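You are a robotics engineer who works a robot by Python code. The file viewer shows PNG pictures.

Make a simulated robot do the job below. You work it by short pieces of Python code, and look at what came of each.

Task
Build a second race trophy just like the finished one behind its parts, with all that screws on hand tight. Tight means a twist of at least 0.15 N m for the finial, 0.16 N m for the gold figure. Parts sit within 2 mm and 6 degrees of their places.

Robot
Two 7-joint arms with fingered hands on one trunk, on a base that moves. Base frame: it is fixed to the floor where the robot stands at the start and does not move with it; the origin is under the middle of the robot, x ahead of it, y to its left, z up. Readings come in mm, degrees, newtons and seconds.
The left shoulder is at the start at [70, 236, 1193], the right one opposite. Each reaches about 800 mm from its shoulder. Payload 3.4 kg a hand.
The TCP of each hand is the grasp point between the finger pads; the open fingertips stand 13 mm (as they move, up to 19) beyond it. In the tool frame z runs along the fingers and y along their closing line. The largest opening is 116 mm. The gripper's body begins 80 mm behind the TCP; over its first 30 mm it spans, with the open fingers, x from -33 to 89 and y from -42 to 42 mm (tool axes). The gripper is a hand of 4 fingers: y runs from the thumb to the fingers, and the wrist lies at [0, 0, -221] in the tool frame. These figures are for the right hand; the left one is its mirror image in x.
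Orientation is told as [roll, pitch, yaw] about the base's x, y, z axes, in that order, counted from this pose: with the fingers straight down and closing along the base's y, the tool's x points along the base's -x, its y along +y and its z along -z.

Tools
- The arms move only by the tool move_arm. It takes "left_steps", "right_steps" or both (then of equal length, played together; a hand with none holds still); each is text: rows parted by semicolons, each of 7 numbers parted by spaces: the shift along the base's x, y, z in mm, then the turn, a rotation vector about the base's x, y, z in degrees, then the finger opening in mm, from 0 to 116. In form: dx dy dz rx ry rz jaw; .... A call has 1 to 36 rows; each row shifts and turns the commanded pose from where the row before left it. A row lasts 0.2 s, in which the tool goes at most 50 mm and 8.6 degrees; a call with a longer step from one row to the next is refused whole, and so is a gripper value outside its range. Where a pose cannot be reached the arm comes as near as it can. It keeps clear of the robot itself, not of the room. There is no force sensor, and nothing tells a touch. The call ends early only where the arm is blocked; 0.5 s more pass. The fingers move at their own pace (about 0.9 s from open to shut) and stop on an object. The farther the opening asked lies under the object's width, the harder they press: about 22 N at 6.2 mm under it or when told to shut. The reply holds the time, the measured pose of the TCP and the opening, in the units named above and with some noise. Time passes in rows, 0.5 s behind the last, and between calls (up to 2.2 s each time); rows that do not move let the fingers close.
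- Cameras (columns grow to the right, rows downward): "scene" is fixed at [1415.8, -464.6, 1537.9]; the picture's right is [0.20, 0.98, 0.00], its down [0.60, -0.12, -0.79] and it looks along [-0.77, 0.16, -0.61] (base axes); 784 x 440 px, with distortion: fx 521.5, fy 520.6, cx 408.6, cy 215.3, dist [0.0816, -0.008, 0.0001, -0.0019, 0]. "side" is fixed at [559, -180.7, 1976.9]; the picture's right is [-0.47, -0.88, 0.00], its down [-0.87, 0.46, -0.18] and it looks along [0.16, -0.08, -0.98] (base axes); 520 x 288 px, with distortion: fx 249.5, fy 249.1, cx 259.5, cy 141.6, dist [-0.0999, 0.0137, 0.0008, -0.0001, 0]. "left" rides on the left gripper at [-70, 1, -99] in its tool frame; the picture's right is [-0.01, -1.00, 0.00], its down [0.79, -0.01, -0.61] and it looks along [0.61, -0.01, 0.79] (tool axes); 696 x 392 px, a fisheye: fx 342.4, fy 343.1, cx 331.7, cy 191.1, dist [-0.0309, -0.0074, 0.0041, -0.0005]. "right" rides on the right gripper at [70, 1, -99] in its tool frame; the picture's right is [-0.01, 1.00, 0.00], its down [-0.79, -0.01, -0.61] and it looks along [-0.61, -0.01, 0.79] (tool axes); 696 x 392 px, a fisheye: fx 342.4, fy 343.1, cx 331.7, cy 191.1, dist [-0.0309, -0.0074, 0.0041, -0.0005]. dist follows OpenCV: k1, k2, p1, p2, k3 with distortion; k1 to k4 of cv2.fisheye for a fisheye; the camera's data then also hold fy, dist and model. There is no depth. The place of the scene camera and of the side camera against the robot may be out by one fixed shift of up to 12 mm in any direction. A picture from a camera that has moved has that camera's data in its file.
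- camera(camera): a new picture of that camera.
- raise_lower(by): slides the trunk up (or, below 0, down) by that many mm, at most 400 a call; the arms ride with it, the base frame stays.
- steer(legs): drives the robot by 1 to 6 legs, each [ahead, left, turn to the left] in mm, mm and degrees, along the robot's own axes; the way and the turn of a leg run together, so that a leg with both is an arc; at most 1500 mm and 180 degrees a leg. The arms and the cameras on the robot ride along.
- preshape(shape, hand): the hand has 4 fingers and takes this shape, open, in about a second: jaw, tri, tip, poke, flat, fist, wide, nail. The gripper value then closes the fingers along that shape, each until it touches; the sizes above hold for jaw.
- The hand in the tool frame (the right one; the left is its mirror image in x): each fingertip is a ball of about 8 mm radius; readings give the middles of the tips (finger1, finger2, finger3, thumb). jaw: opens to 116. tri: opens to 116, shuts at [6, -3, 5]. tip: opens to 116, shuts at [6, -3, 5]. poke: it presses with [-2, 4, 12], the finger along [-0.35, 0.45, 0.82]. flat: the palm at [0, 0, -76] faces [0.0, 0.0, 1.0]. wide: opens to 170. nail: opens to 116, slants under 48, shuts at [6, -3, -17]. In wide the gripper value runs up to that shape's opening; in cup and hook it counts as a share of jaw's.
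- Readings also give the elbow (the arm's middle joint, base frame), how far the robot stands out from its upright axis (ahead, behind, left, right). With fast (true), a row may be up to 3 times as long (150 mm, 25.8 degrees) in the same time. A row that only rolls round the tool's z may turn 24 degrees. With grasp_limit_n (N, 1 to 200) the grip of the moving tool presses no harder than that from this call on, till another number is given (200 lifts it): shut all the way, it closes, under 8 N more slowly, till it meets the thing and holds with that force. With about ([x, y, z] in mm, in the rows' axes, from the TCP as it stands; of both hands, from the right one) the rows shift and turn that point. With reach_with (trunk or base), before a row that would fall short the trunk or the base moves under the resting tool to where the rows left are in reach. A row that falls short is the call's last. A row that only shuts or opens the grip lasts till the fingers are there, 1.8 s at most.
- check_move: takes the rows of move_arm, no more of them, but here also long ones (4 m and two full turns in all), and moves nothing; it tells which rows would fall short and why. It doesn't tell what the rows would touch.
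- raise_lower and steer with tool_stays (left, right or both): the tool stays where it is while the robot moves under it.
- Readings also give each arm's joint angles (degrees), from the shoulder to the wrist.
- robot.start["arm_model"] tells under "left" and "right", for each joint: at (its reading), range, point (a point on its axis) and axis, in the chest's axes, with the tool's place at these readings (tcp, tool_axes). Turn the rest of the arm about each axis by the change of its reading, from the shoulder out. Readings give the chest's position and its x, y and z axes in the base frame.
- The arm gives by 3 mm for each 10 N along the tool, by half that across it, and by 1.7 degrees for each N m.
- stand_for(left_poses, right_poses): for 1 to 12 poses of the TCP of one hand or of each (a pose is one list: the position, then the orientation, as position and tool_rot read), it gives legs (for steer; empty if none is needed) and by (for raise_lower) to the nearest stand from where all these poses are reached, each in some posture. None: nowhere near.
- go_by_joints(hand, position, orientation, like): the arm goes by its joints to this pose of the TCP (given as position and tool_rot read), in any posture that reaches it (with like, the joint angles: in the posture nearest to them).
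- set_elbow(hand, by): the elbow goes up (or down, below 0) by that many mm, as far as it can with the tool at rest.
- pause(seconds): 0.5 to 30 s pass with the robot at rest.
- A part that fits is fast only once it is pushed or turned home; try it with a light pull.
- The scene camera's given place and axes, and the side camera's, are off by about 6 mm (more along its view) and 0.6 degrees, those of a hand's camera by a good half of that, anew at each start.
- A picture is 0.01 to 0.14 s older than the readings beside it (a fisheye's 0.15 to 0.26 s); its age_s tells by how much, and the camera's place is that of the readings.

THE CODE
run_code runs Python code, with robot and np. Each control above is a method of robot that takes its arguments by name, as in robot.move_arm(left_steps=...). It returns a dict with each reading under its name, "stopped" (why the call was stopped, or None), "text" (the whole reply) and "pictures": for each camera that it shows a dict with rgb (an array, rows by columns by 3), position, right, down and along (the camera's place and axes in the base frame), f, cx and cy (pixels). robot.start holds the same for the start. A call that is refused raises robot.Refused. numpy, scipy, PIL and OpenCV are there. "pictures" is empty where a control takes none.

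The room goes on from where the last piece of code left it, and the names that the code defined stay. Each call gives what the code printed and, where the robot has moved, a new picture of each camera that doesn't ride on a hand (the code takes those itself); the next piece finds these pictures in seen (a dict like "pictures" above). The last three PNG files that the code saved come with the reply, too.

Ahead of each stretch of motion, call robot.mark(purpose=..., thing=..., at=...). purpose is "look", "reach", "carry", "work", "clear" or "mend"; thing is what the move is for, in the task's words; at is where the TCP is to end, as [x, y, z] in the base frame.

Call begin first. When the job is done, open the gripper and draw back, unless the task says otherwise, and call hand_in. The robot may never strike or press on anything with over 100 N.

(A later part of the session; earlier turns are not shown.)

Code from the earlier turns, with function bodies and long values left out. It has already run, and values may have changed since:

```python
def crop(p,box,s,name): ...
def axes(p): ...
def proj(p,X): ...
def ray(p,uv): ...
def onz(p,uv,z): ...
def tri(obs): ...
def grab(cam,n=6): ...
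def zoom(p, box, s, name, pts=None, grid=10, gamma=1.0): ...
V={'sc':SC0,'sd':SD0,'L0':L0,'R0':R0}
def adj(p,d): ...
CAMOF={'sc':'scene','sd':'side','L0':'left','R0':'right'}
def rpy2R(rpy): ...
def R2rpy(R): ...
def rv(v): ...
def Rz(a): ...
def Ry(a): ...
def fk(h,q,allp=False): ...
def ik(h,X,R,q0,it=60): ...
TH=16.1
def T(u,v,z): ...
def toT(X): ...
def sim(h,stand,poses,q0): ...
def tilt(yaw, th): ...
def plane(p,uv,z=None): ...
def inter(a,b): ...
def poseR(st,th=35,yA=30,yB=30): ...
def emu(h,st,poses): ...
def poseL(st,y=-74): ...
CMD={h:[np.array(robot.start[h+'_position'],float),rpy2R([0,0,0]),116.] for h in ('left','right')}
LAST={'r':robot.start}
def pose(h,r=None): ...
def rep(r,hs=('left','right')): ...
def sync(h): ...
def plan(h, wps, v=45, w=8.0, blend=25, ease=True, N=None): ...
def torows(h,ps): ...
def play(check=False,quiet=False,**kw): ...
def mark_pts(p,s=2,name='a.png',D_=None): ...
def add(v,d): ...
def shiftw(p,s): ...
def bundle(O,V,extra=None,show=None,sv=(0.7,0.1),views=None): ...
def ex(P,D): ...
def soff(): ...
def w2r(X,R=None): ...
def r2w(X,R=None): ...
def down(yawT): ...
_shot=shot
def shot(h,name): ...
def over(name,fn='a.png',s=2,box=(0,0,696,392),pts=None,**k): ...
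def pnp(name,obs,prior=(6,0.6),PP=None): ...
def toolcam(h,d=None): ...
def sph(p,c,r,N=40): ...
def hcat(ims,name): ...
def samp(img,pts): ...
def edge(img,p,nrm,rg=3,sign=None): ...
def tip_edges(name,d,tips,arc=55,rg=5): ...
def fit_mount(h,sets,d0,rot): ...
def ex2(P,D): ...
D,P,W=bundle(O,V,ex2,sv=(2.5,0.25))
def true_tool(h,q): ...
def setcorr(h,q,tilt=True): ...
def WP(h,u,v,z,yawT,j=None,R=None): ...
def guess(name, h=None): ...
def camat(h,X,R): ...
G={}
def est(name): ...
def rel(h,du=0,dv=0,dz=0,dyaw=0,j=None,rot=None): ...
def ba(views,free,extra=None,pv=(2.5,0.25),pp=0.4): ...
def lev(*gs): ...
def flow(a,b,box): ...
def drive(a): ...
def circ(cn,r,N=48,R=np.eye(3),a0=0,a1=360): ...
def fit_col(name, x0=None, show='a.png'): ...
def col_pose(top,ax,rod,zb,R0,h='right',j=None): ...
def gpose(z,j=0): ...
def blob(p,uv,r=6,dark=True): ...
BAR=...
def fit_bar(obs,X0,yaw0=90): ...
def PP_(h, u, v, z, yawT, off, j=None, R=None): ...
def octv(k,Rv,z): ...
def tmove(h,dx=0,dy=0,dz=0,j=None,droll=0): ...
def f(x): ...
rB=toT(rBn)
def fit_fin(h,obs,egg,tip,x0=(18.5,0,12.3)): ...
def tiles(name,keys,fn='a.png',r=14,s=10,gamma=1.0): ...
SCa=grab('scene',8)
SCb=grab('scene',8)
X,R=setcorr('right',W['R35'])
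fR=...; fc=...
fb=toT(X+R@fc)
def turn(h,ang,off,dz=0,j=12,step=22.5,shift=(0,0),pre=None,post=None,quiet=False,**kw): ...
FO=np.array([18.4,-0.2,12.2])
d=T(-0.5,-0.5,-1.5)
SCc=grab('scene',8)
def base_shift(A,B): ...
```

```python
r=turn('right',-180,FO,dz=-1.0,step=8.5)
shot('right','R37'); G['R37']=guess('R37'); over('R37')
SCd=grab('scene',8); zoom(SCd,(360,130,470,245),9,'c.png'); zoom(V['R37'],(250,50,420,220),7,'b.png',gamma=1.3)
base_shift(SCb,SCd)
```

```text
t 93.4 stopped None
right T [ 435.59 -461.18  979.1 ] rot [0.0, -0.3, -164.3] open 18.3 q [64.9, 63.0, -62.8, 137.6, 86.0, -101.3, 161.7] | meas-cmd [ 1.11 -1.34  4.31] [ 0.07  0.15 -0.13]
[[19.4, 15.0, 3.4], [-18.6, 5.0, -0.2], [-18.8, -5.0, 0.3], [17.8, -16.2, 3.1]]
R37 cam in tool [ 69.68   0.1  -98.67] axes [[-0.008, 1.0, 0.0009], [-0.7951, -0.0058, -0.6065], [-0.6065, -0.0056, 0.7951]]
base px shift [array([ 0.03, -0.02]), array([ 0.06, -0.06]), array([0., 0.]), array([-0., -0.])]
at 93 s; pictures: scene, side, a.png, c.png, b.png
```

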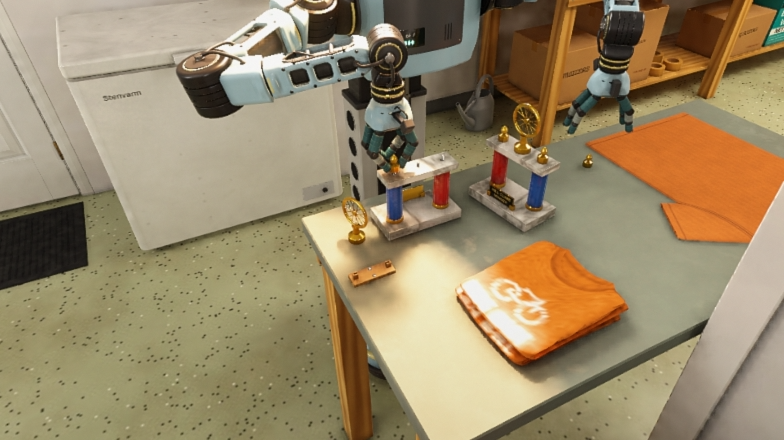

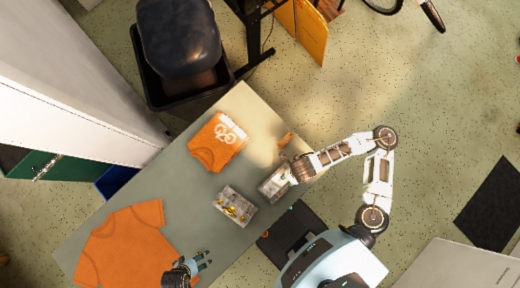

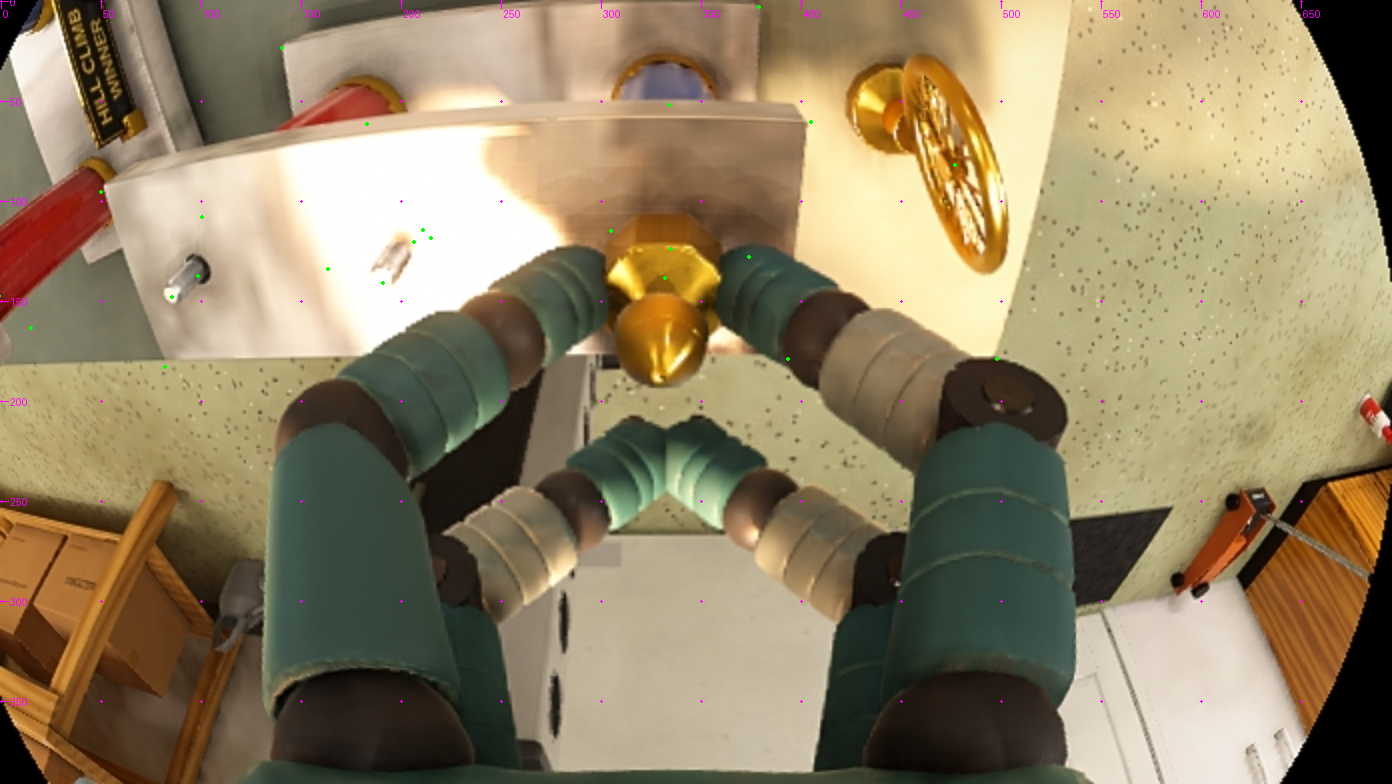

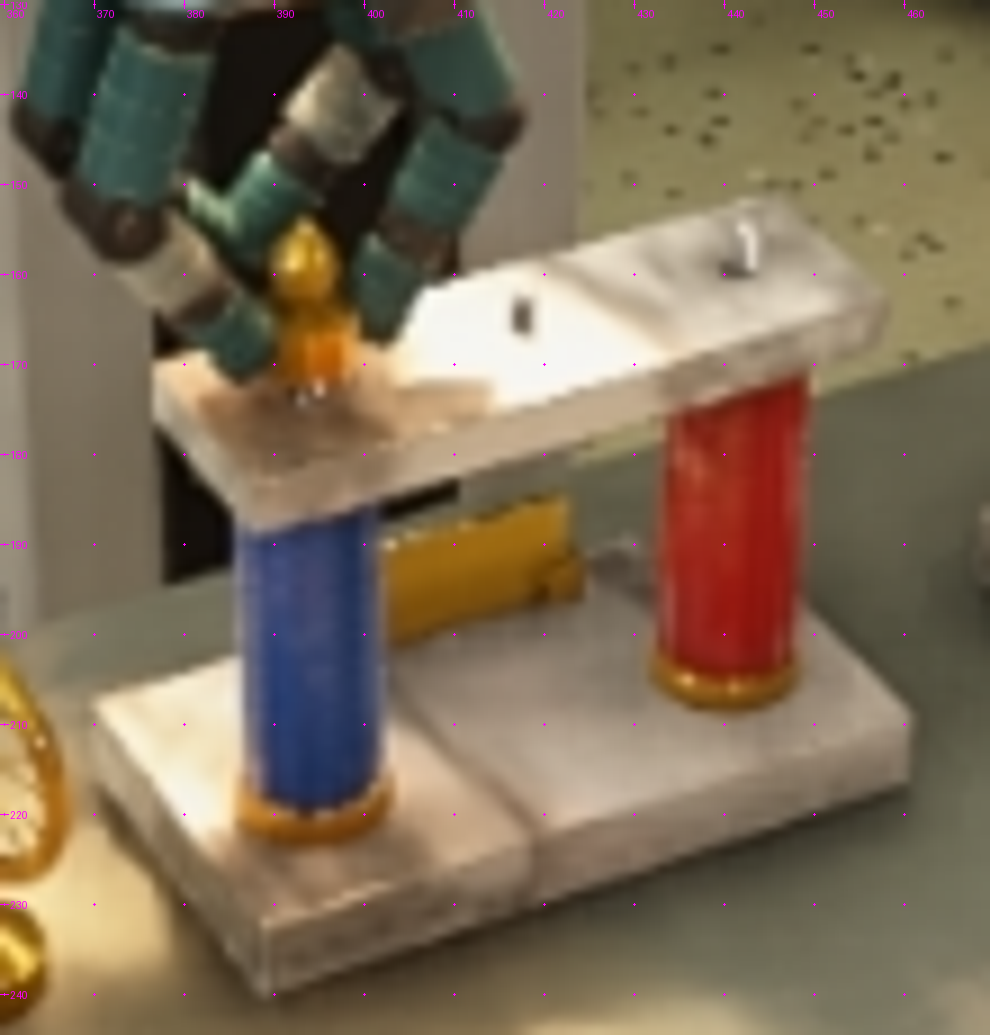

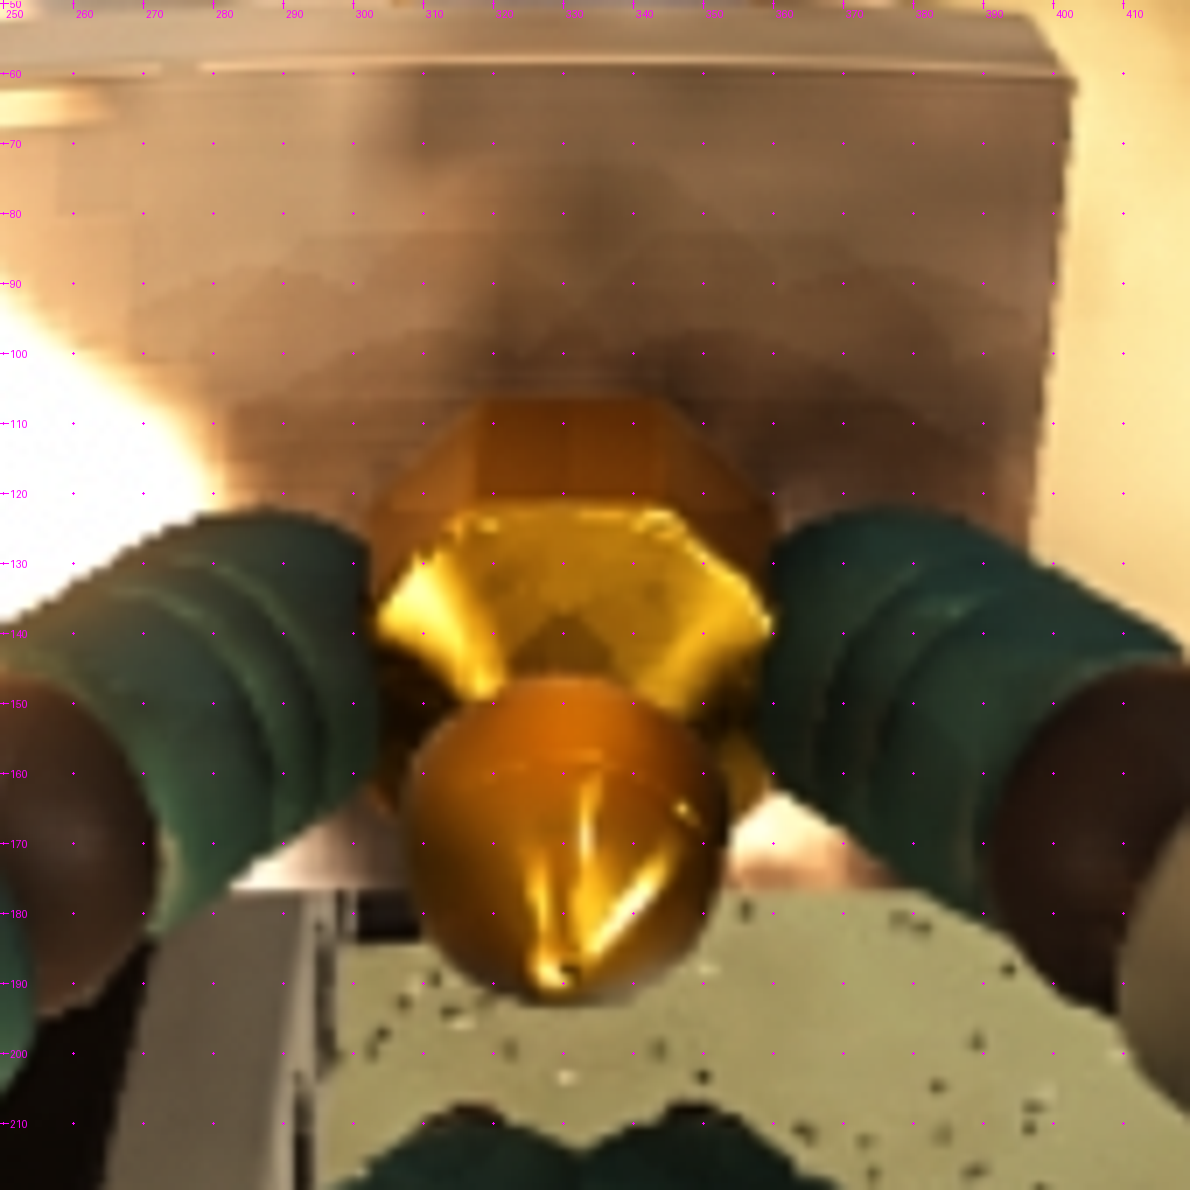

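```python
print(flow(SCb,SCd,(389,153,398,163)))
hcat([zoom(S_,(380,148,408,180),16,None) for S_ in (SCa,SCb,SCd)],'a.png')
tiles('R36',['barc-+','barc++','barc+-','barst','rAt','barhF','hub','M1','h1','Mt2'],'b.png',gamma=1.5)
tiles('R37',['barc--','barc++','barc+-','barst','rAt','barhF','hub','B3','B4','tab1'],'c.png',gamma=1.5)
```

```text
[-0.23  0.21]
at 93 s; pictures: a.png, b.png, c.png
```

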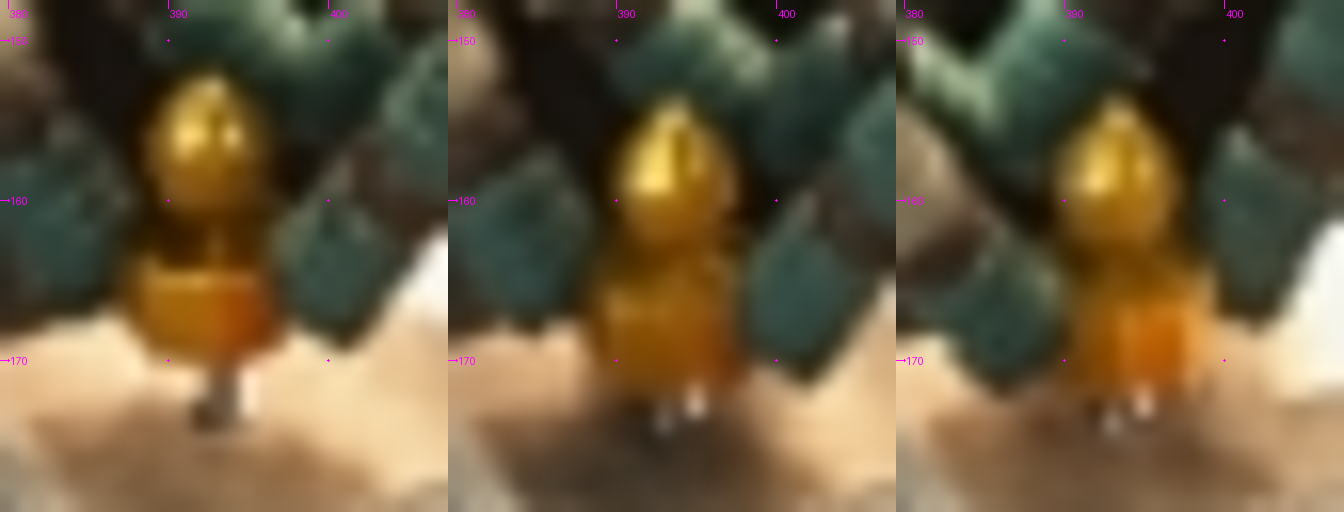

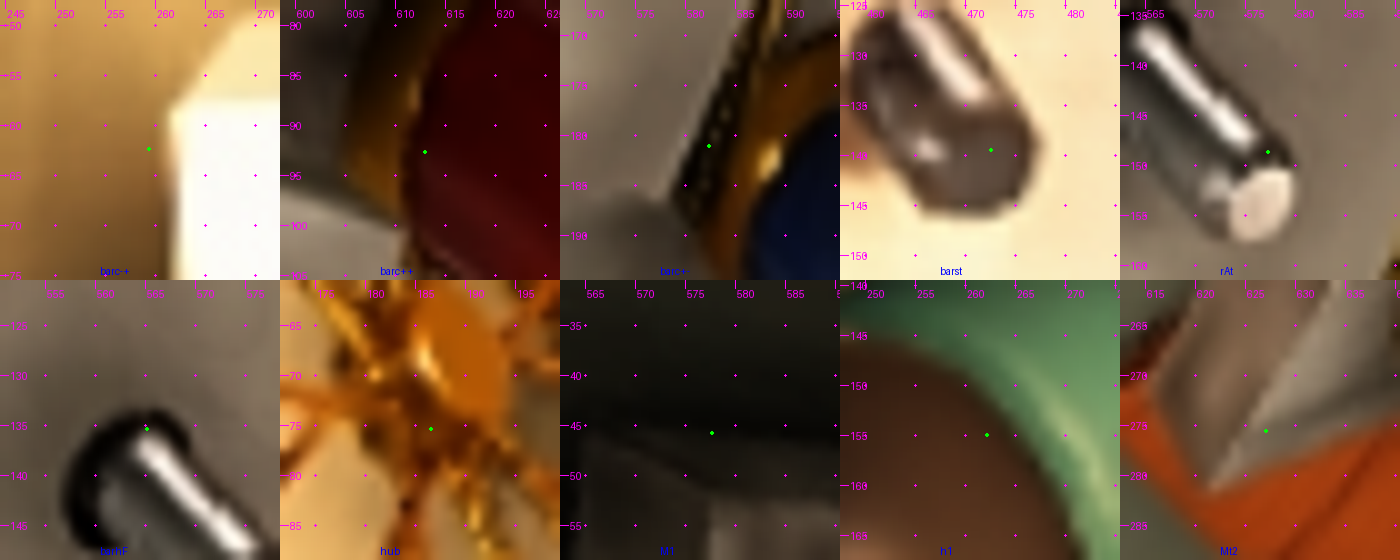

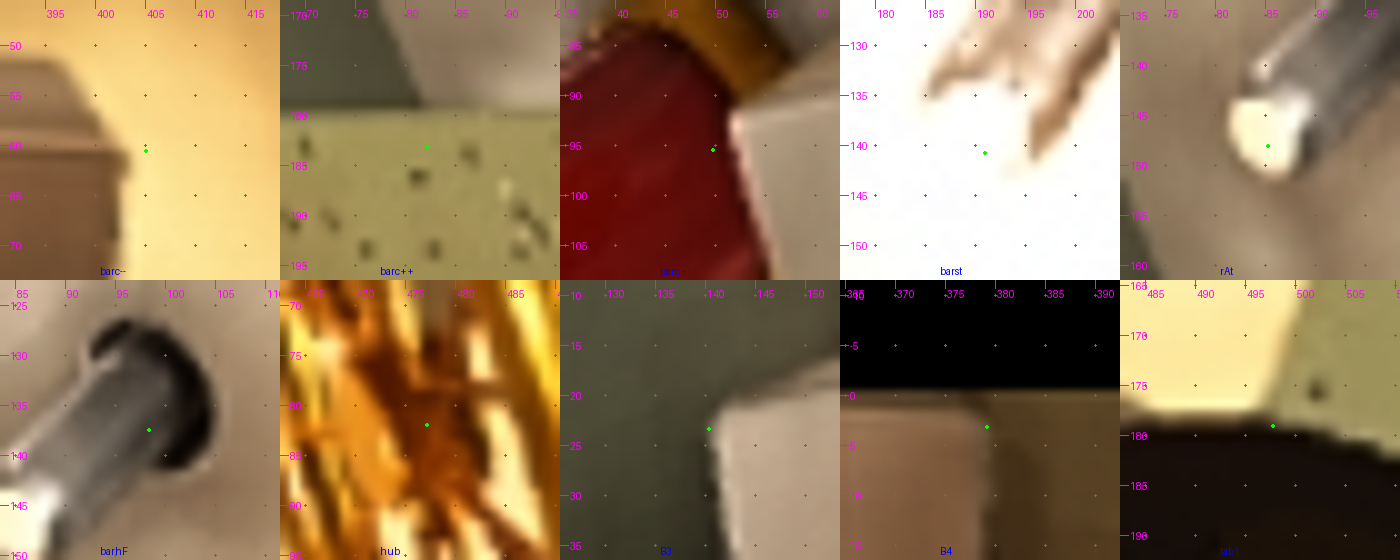

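```python
BAR['rA']=(55,0,11.0)
def gap(name,obs,fc=FO):
    c=est(name); Xb,Rb=fit_bar([(c,obs)],[455,-406,957]); X,R=true_tool(CAMOF[name],c); q=Rb.T@(X+R@fc-Xb); print(name,'finial bottom in bar frame',q); return q
gap('R35',{'c--':(333.7,27.3),'c-+':(424.7,122.3),'st':(248,211)})
gap('R36',{'c-+':(261.3,58),'c++':(610.8,100.3),'c+-':(578,186),'st':(472.3,141.3),'hF':(563.2,140.8),'rA':(576.5,154)})
gap('R37',{'c--':(403.5,60.5),'c++':(81.5,179.3),'c+-':(51,91.7),'st':(190.5,138.3),'hF':(98.5,134),'rA':(85,147.2)})
```

```text
bar [ 454.65 -406.76  956.59    0.22   -0.03   -0.03] holes [ 454.68 -351.76  956.62] [ 454.62 -461.76  956.55] [{'c--': [-0.0, 1.0], 'c-+': [0.5, -0.7], 'st': [-0.1, -0.0]}]
R35 finial bottom in bar frame [-53.3   -0.43  10.27]
bar [ 455.89 -406.71  957.4    -0.25    0.25   -2.16] holes [ 457.96 -351.75  957.16] [ 453.81 -461.67  957.64] [{'c-+': [0.2, -0.6], 'c++': [1.0, -0.3], 'c+-': [0.3, 0.5], 'st': [-0.0, 0.5], 'hF': [-0.1, -0.1], 'rA': [-1.6, -1.0]}]
R36 finial bottom in bar frame [-54.05  -0.72   7.01]
bar [ 455.4  -406.15  956.12   -0.25    0.18   -0.64] holes [ 456.01 -351.15  955.95] [ 454.79 -461.14  956.3 ] [{'c--': [0.1, 0.3], 'c++': [0.1, 0.3], 'c+-': [-0.3, 0.1], 'st': [-0.1, -0.1], 'hF': [-0.1, 0.1], 'rA': [1.5, -0.9]}]
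R37 finial bottom in bar frame [-54.42   0.23   7.41]
at 93 s; pictures: none, as the robot has not moved
```

```python
sc=dict(W['sc']); sc['rgb']=SCd['rgb']
def fin_pts(b,yaw=0):
    return np.vstack([[b+Rz(yaw)@octv(k,11.45,z) for k in range(8) for z in (0,11.56)],sph(sc,b+[0,0,23.35],7.1,14),[b+[0,0,33.27]]])
ims=[zoom(sc,(380,148,408,182),14,None,pts=np.vstack([proj(sc,fin_pts(T(454.3,-460.9,z),TH)),proj(sc,[P['barhN']])])) for z in (964.5,967)]
hcat(ims+[zoom(sc,(432,148,460,182),14,None,pts=proj(sc,[P['barhF'],P['rAt'],P['barc+-']]))],'a.png')
for nm in ('R33','R34','R35','R36','R37'): print(nm,toT(V[nm]['position'])[2],V[nm]['tcp'][0][2])
```

```text
R33 1109.5 1011.8
R34 1082.4 983.4
R35 1078.4 979.9
R36 1077.5 978.4
R37 1077.4 979.1
at 93 s; pictures: a.png
```

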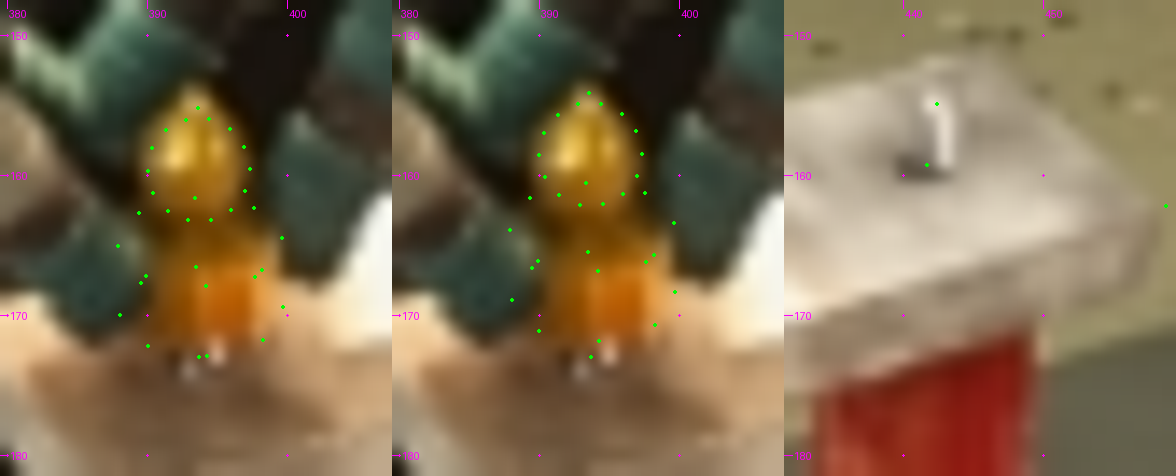

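```python
X,R,_=rel('right',dz=5)
r=play(right=[(X,R,12)])
shot('right','R38')
print([flow(V['R37'],V['R38'],b) for b in [(390,50,412,70),(75,120,110,157),(310,100,350,125),(315,175,345,196)]])
print(toT(V['R37']['position']),toT(V['R38']['position']))
SCe=grab('scene',8); print(flow(SCd,SCe,(389,153,398,163))); base_shift(SCd,SCe)
hcat([zoom(S_,(380,148,408,180),16,None) for S_ in (SCd,SCe)],'a.png')
```

```text
t 94.0 stopped None
right T [ 435.36 -461.64  983.6 ] rot [0.0, -0.3, -164.2] open 18.3 q [65.5, 62.9, -62.3, 137.7, 86.9, -101.8, 161.8] | meas-cmd [ 0.88 -1.8   3.81] [ 0.07  0.15 -0.03]
R38 cam in tool [ 68.69  -0.68 -98.16] axes [[-0.0101, 0.9999, 0.0011], [-0.7956, -0.0073, -0.6058], [-0.6057, -0.007, 0.7957]]
[array([-1.58, -3.63]), array([ 5.53, -3.16]), array([0.06, 0.05]), array([0.01, 0.05])]
[ 505.78 -461.77 1077.4 ] [ 504.56 -461.32 1081.4 ]
[ 0.2 -2.2]
base px shift [array([-0.11,  0.02]), array([0.  , 0.01]), array([0.08, 0.02]), array([ 0.04, -0.03])]
at 94 s; pictures: scene, side, a.png
```

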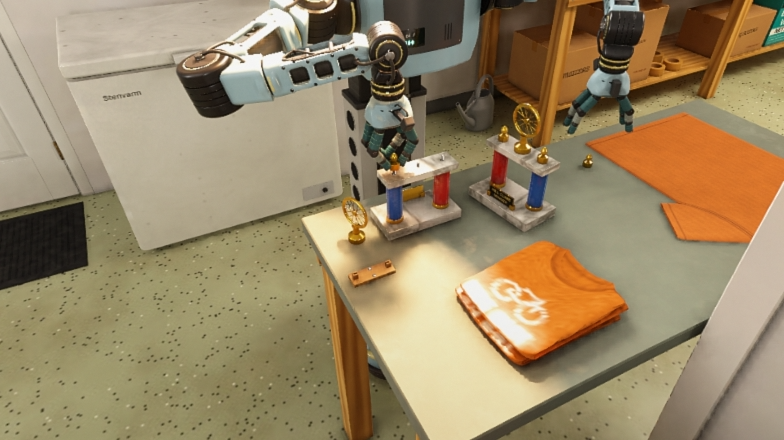

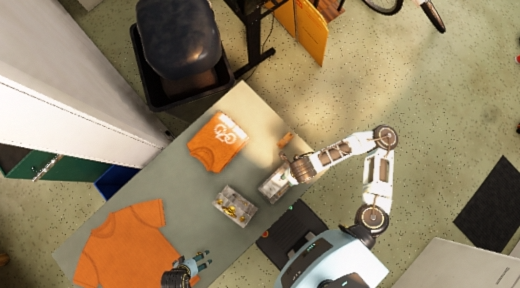

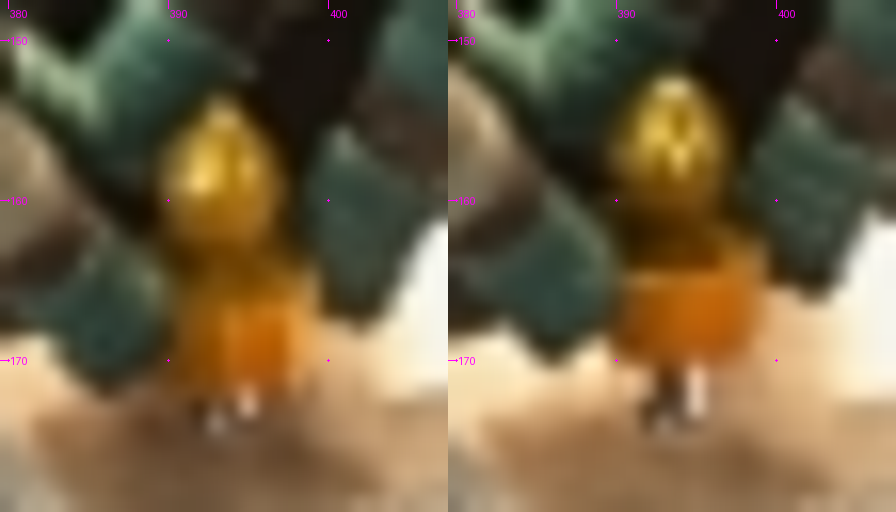

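```python
X,R,_=CMD['right']
robot.mark(purpose='mend',thing='near finial (thread not yet caught)',at=list(X-T(0,0,8.5)))
r=play(right=[(X+T(0,0,-d),R,12) for d in (3,6,8.5)])
def zrep(name,ref,boxes,SCref):
    print([flow(V[ref],V[name],b) for b in boxes]); print('cam reading',toT(V[ref]['position']),toT(V[name]['position']))
shot('right','R39'); zrep('R39','R37',[(390,50,412,70),(75,120,110,157),(310,100,350,125),(315,175,345,196)],None)
SCf=grab('scene',8); print(flow(SCd,SCf,(389,153,398,163))); base_shift(SCd,SCf)
hcat([zoom(S_,(380,148,408,180),16,None) for S_ in (SCd,SCf)],'a.png'); zoom(V['R39'],(250,50,420,220),7,'b.png',gamma=1.3)
```

```text
t 95.1 stopped None
right T [ 434.79 -461.79  974.7 ] rot [-0.1, -0.3, -164.2] open 18.3 q [64.3, 63.2, -63.0, 137.8, 85.3, -100.8, 161.5] | meas-cmd [ 0.31 -1.95  3.41] [ 0.17  0.18 -0.03]
R39 cam in tool [ 70.86  -0.45 -98.17] axes [[-0.0096, 1.0, -0.0005], [-0.7944, -0.0079, -0.6073], [-0.6073, -0.0054, 0.7944]]
[array([1.66, 2.56]), array([-3.49,  5.16]), array([ 0.41, -0.39]), array([ 0.85, -0.22])]
cam reading [ 505.78 -461.77 1077.4 ] [ 506.17 -461.88 1072.5 ]
[0.11 1.72]
base px shift [array([-0.13,  0.01]), array([-0.12, -0.11]), array([-0.05,  0.  ]), array([-0.02,  0.01])]
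at 95 s; pictures: scene, side, a.png, b.png
```

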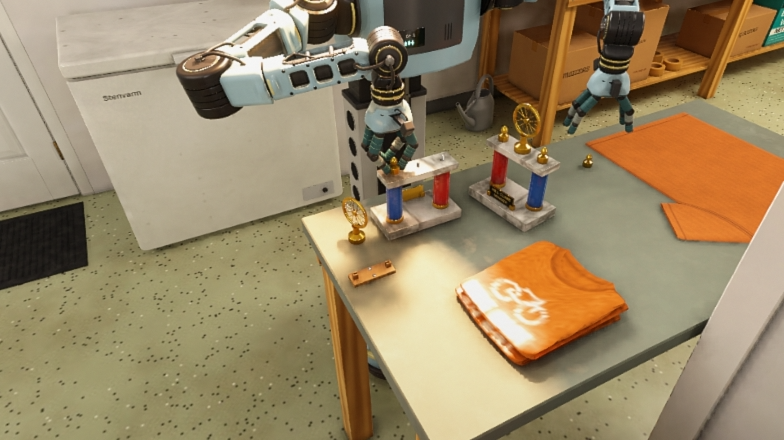

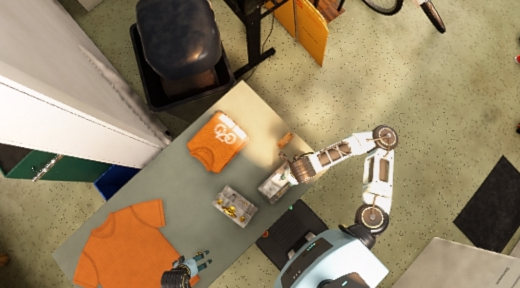

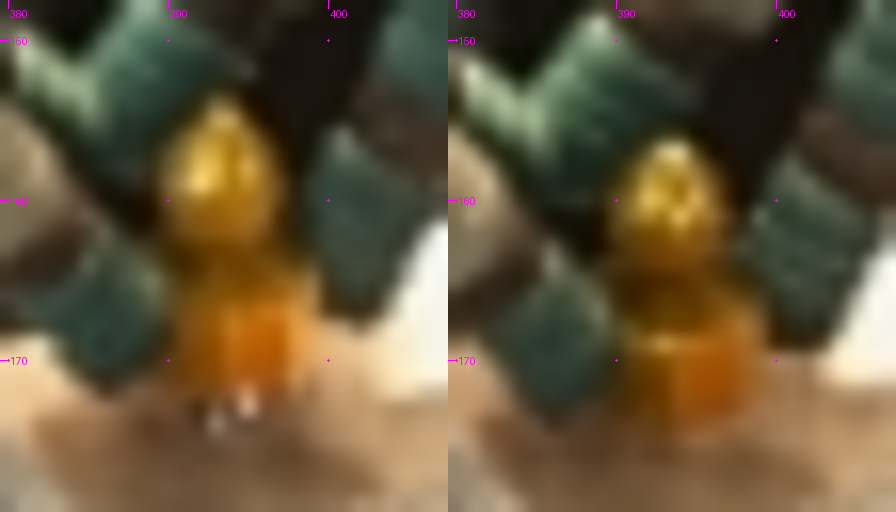

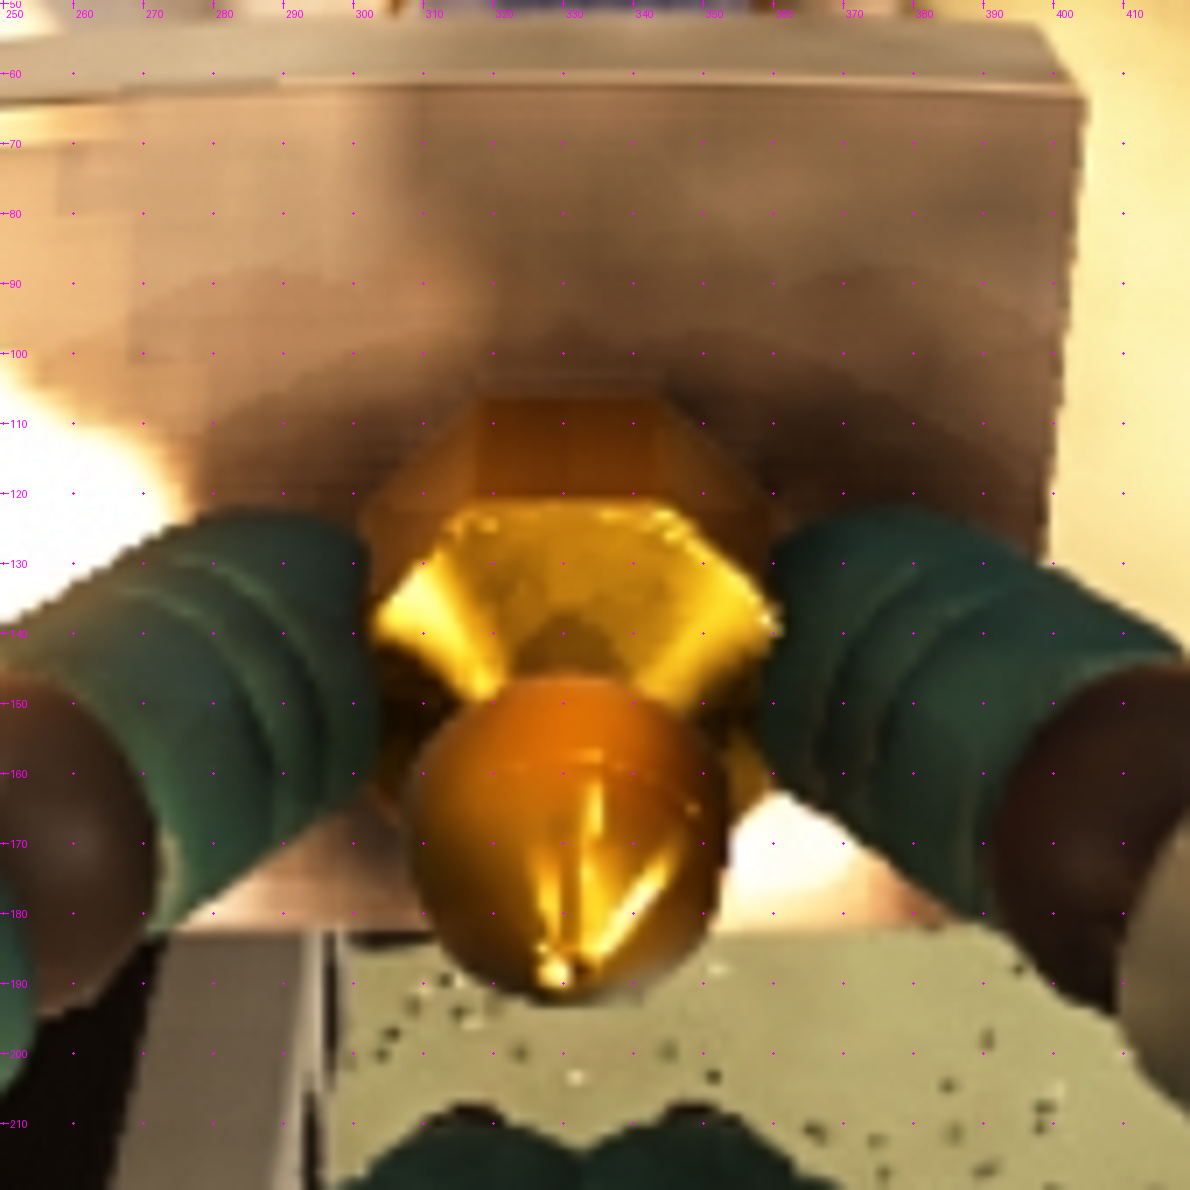

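```python
X,R,_=CMD['right']
r=play(right=[(X+T(0,0,-d),R,12) for d in (1.5,3)])
shot('right','R40'); zrep('R40','R39',[(390,52,412,72),(72,125,107,162),(310,100,350,125),(315,175,345,196)],None)
SCg=grab('scene',8); print(flow(SCf,SCg,(389,155,398,165))); base_shift(SCd,SCg)
hcat([zoom(S_,(380,148,408,180),16,None) for S_ in (SCf,SCg)],'a.png'); zoom(V['R40'],(250,50,420,220),7,'b.png',gamma=1.3)
```

```text
t 96.0 stopped None
right T [ 434.34 -462.28  974.7 ] rot [-0.1, 0.0, -164.2] open 18.7 q [64.1, 63.4, -63.1, 138.0, 84.8, -100.4, 161.4] | meas-cmd [-0.14 -2.44  6.41] [ 0.25 -0.11 -0.03]
R40 cam in tool [ 69.61  -0.11 -97.4 ] axes [[-0.0091, 1.0, 0.0], [-0.7953, -0.0072, -0.6062], [-0.6062, -0.0055, 0.7953]]
[array([-0.18,  0.02]), array([-0.67,  0.76]), array([-0.27,  0.53]), array([-0.24,  0.94])]
cam reading [ 506.17 -461.88 1072.5 ] [ 503.95 -462.7  1072.1 ]
[-0.04  0.02]
base px shift [array([-0.03,  0.02]), array([-0.15, -0.14]), array([-0.08, -0.13]), array([-0.03,  0.  ])]
at 96 s; pictures: scene, side, a.png, b.png
```

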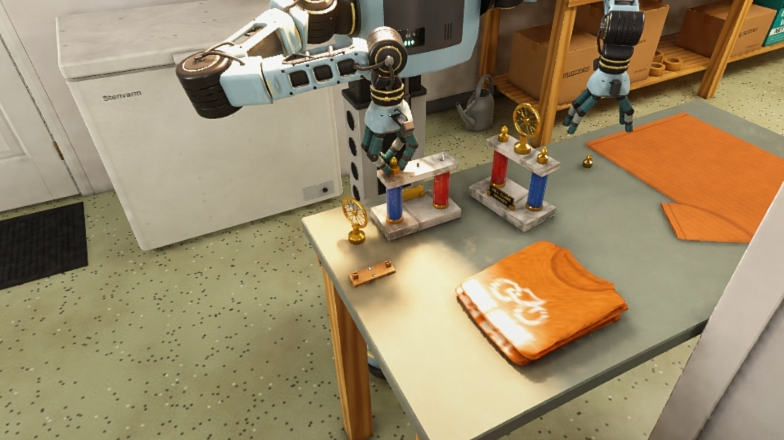

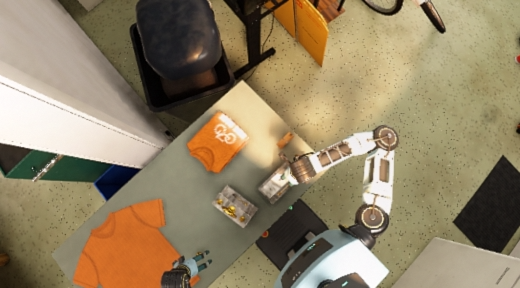

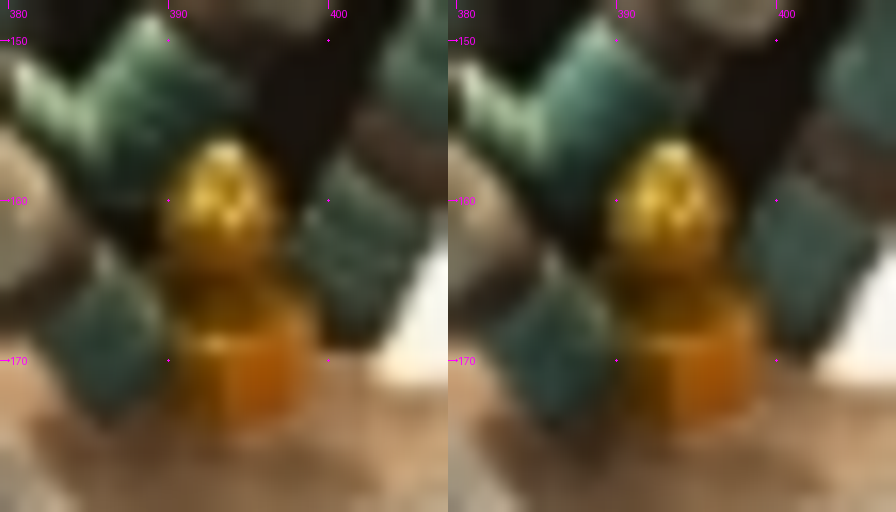

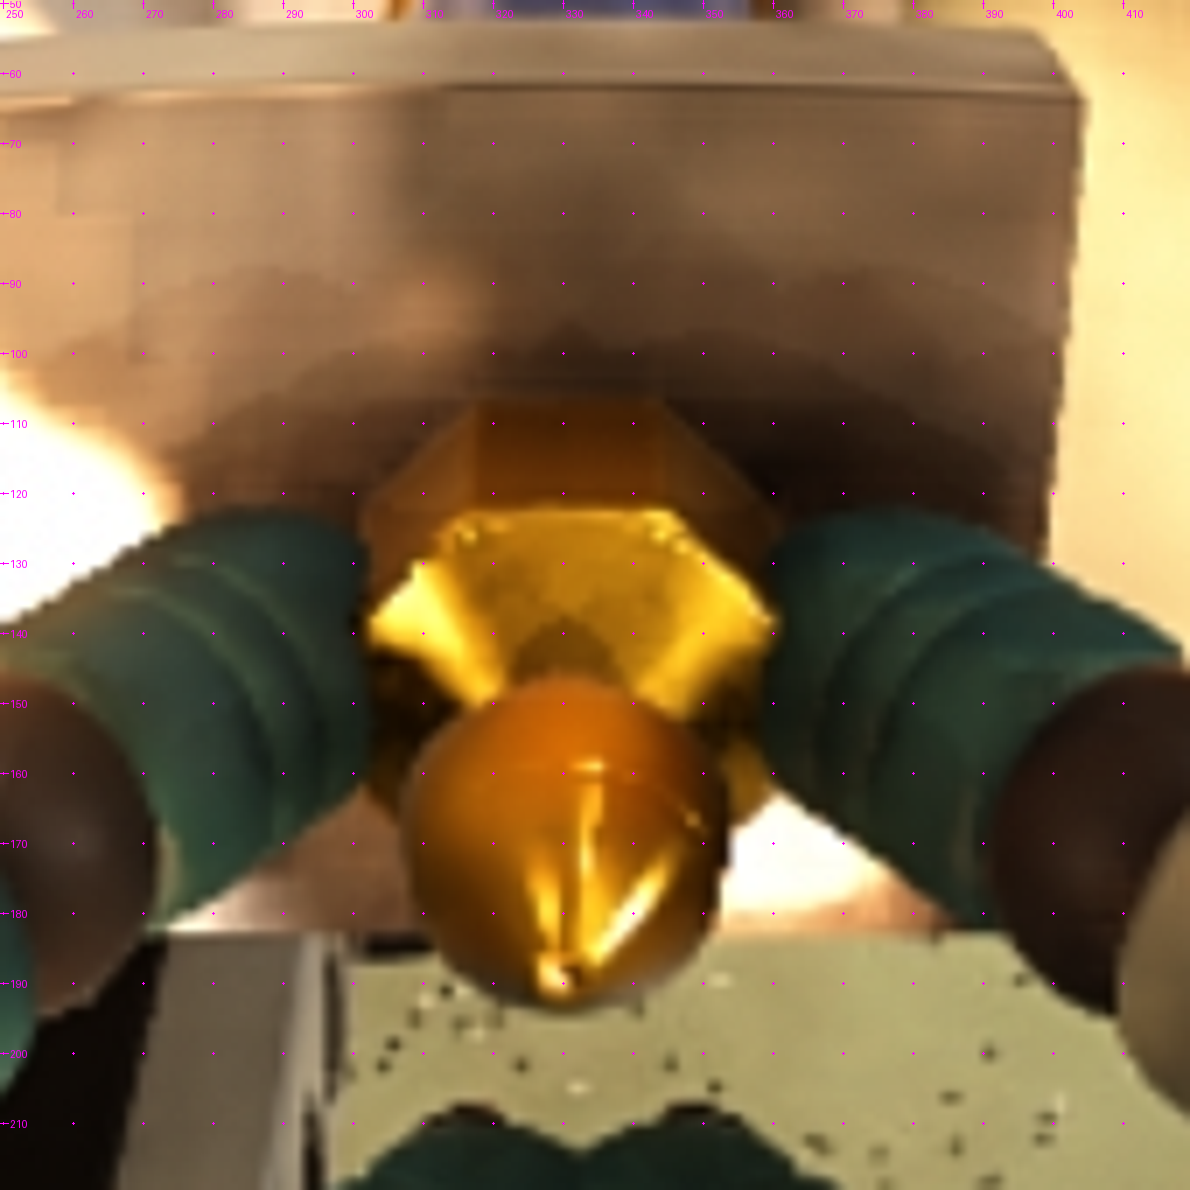

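```python
import inspect
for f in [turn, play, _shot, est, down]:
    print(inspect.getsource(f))
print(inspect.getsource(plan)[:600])
SC0=grab('scene',6); zoom(SC0,(350,110,500,260),6,'a.png')
shot('right','R41'); zoom(V['R41'],(0,0,696,392),2,'b.png',grid=50)
```

```text
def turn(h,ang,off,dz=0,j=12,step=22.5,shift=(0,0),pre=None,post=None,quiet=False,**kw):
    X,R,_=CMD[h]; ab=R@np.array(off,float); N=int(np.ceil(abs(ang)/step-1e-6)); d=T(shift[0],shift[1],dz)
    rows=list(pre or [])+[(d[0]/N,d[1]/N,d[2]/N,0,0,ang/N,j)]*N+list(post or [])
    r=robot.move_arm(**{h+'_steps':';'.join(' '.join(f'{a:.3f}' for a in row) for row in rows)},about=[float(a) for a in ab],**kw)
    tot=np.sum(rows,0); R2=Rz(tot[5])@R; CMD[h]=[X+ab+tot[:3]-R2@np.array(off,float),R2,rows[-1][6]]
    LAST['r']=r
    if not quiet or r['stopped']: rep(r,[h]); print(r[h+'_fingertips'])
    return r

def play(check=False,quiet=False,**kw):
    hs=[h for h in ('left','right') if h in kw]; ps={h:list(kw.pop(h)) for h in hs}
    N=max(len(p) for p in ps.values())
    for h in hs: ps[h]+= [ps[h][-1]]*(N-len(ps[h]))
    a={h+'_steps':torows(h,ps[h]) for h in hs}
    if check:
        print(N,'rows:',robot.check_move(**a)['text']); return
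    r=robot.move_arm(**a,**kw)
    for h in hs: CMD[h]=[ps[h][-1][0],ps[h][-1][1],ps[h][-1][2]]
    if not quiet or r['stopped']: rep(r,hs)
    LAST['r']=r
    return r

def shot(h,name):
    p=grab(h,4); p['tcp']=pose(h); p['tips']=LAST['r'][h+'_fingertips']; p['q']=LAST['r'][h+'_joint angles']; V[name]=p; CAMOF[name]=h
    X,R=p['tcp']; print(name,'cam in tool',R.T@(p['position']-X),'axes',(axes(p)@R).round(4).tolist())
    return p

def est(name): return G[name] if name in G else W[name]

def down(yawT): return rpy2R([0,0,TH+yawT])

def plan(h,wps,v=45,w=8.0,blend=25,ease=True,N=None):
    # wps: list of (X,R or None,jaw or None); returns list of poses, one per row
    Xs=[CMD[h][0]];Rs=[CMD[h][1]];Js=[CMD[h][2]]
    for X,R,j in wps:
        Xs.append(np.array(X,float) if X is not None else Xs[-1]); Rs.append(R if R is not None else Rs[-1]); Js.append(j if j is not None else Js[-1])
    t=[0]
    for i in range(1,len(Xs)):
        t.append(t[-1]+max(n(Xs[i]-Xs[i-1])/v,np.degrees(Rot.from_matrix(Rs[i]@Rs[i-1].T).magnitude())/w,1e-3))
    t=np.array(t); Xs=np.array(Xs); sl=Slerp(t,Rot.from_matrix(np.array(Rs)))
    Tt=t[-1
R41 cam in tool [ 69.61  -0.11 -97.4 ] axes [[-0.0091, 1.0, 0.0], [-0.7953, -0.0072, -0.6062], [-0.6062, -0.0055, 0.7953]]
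at 96 s; pictures: a.png, b.png
```

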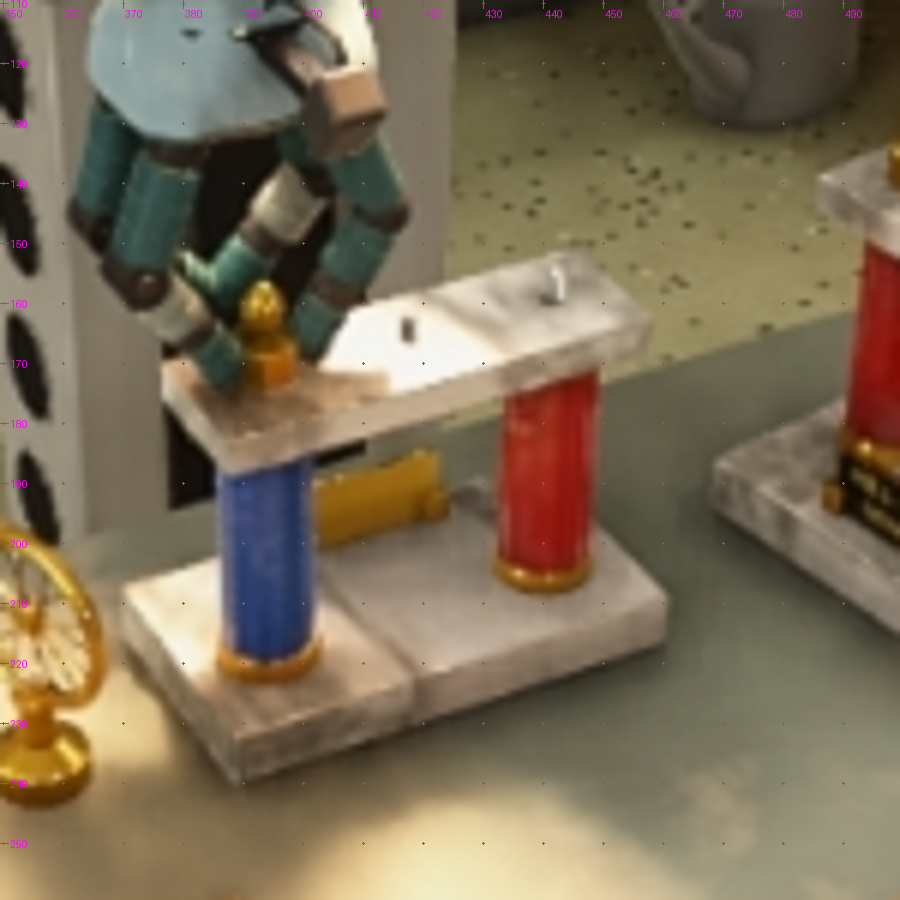

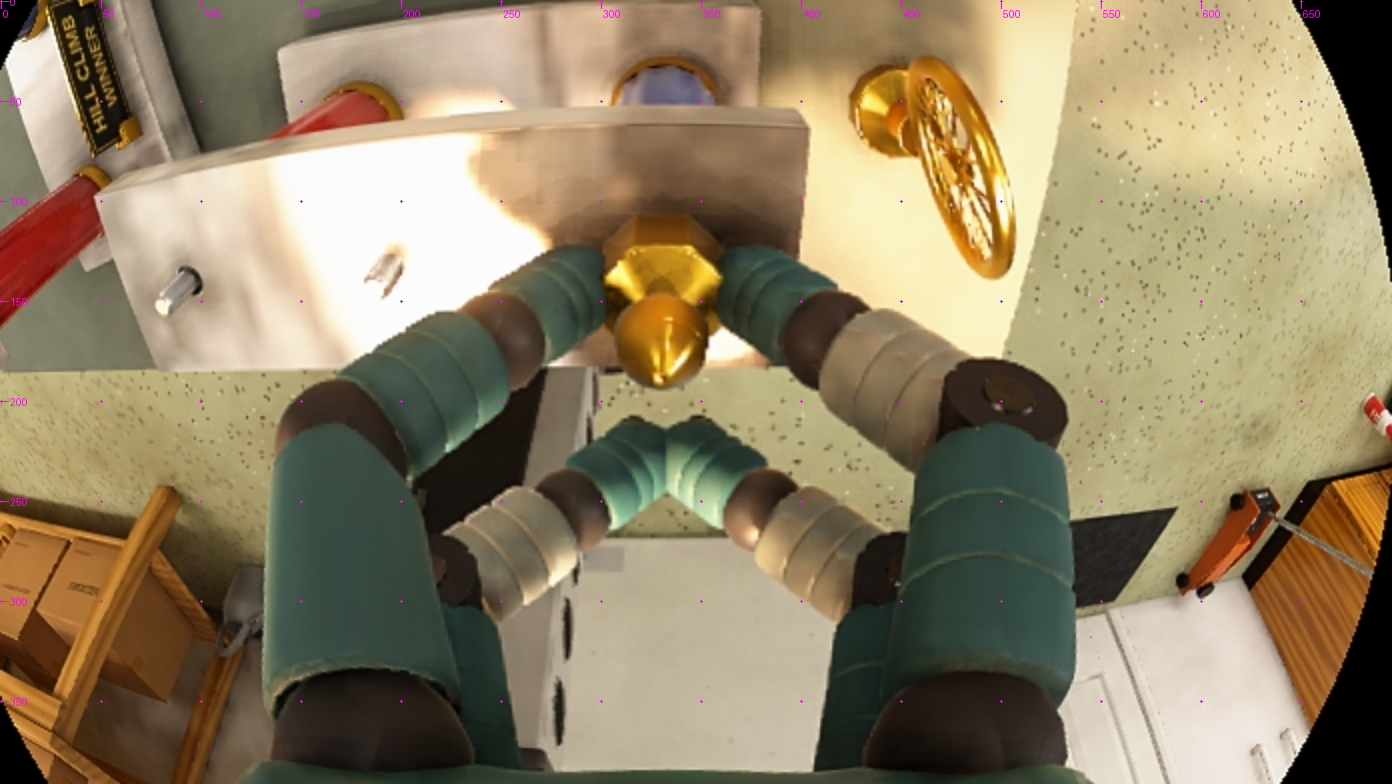

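```python
robot.mark(purpose='work',thing='finial',at=[float(a) for a in CMD['right'][0]])
r=turn('right',315,FO,dz=3.0,step=15,fast=True,pre=[(0,0,0.5,0,0,0,12)])
print(toT(CMD['right'][0]))
SC1=grab('scene',6); 
shot('right','R42'); G['R42']=guess('R42')
hcat([zoom(SC0,(365,135,425,195),10,None),zoom(SC1,(365,135,425,195),10,None)],'a.png')
zoom(V['R42'],(0,0,696,392),2,'b.png',grid=50)
base_shift(SC0,SC1)
```

```text
t 101.2 stopped None
right T [ 440.63 -448.07  974.6 ] rot [0.0, 0.0, 150.9] open 12.5 q [69.9, 60.8, -69.5, 136.4, 85.1, -98.7, -151.5] | meas-cmd [ 0.83 -1.24  2.81] [ 0.01 -0.21  0.07]
[[19.5, 14.1, 5.7], [-19.1, 13.4, 4.1], [-18.8, -14.2, 4.4], [17.7, -14.6, 4.5]]
[ 439.8  -446.83  971.79]
R42 cam in tool [ 70.81  -0.27 -98.7 ] axes [[-0.0109, 0.9999, 0.001], [-0.7953, -0.008, -0.6062], [-0.6062, -0.0074, 0.7953]]
base px shift [array([ 0.95, -8.  ]), array([0.77, 0.82]), array([-3.  , -2.94]), array([0.58, 0.02])]
at 101 s; pictures: scene, side, a.png, b.png
```

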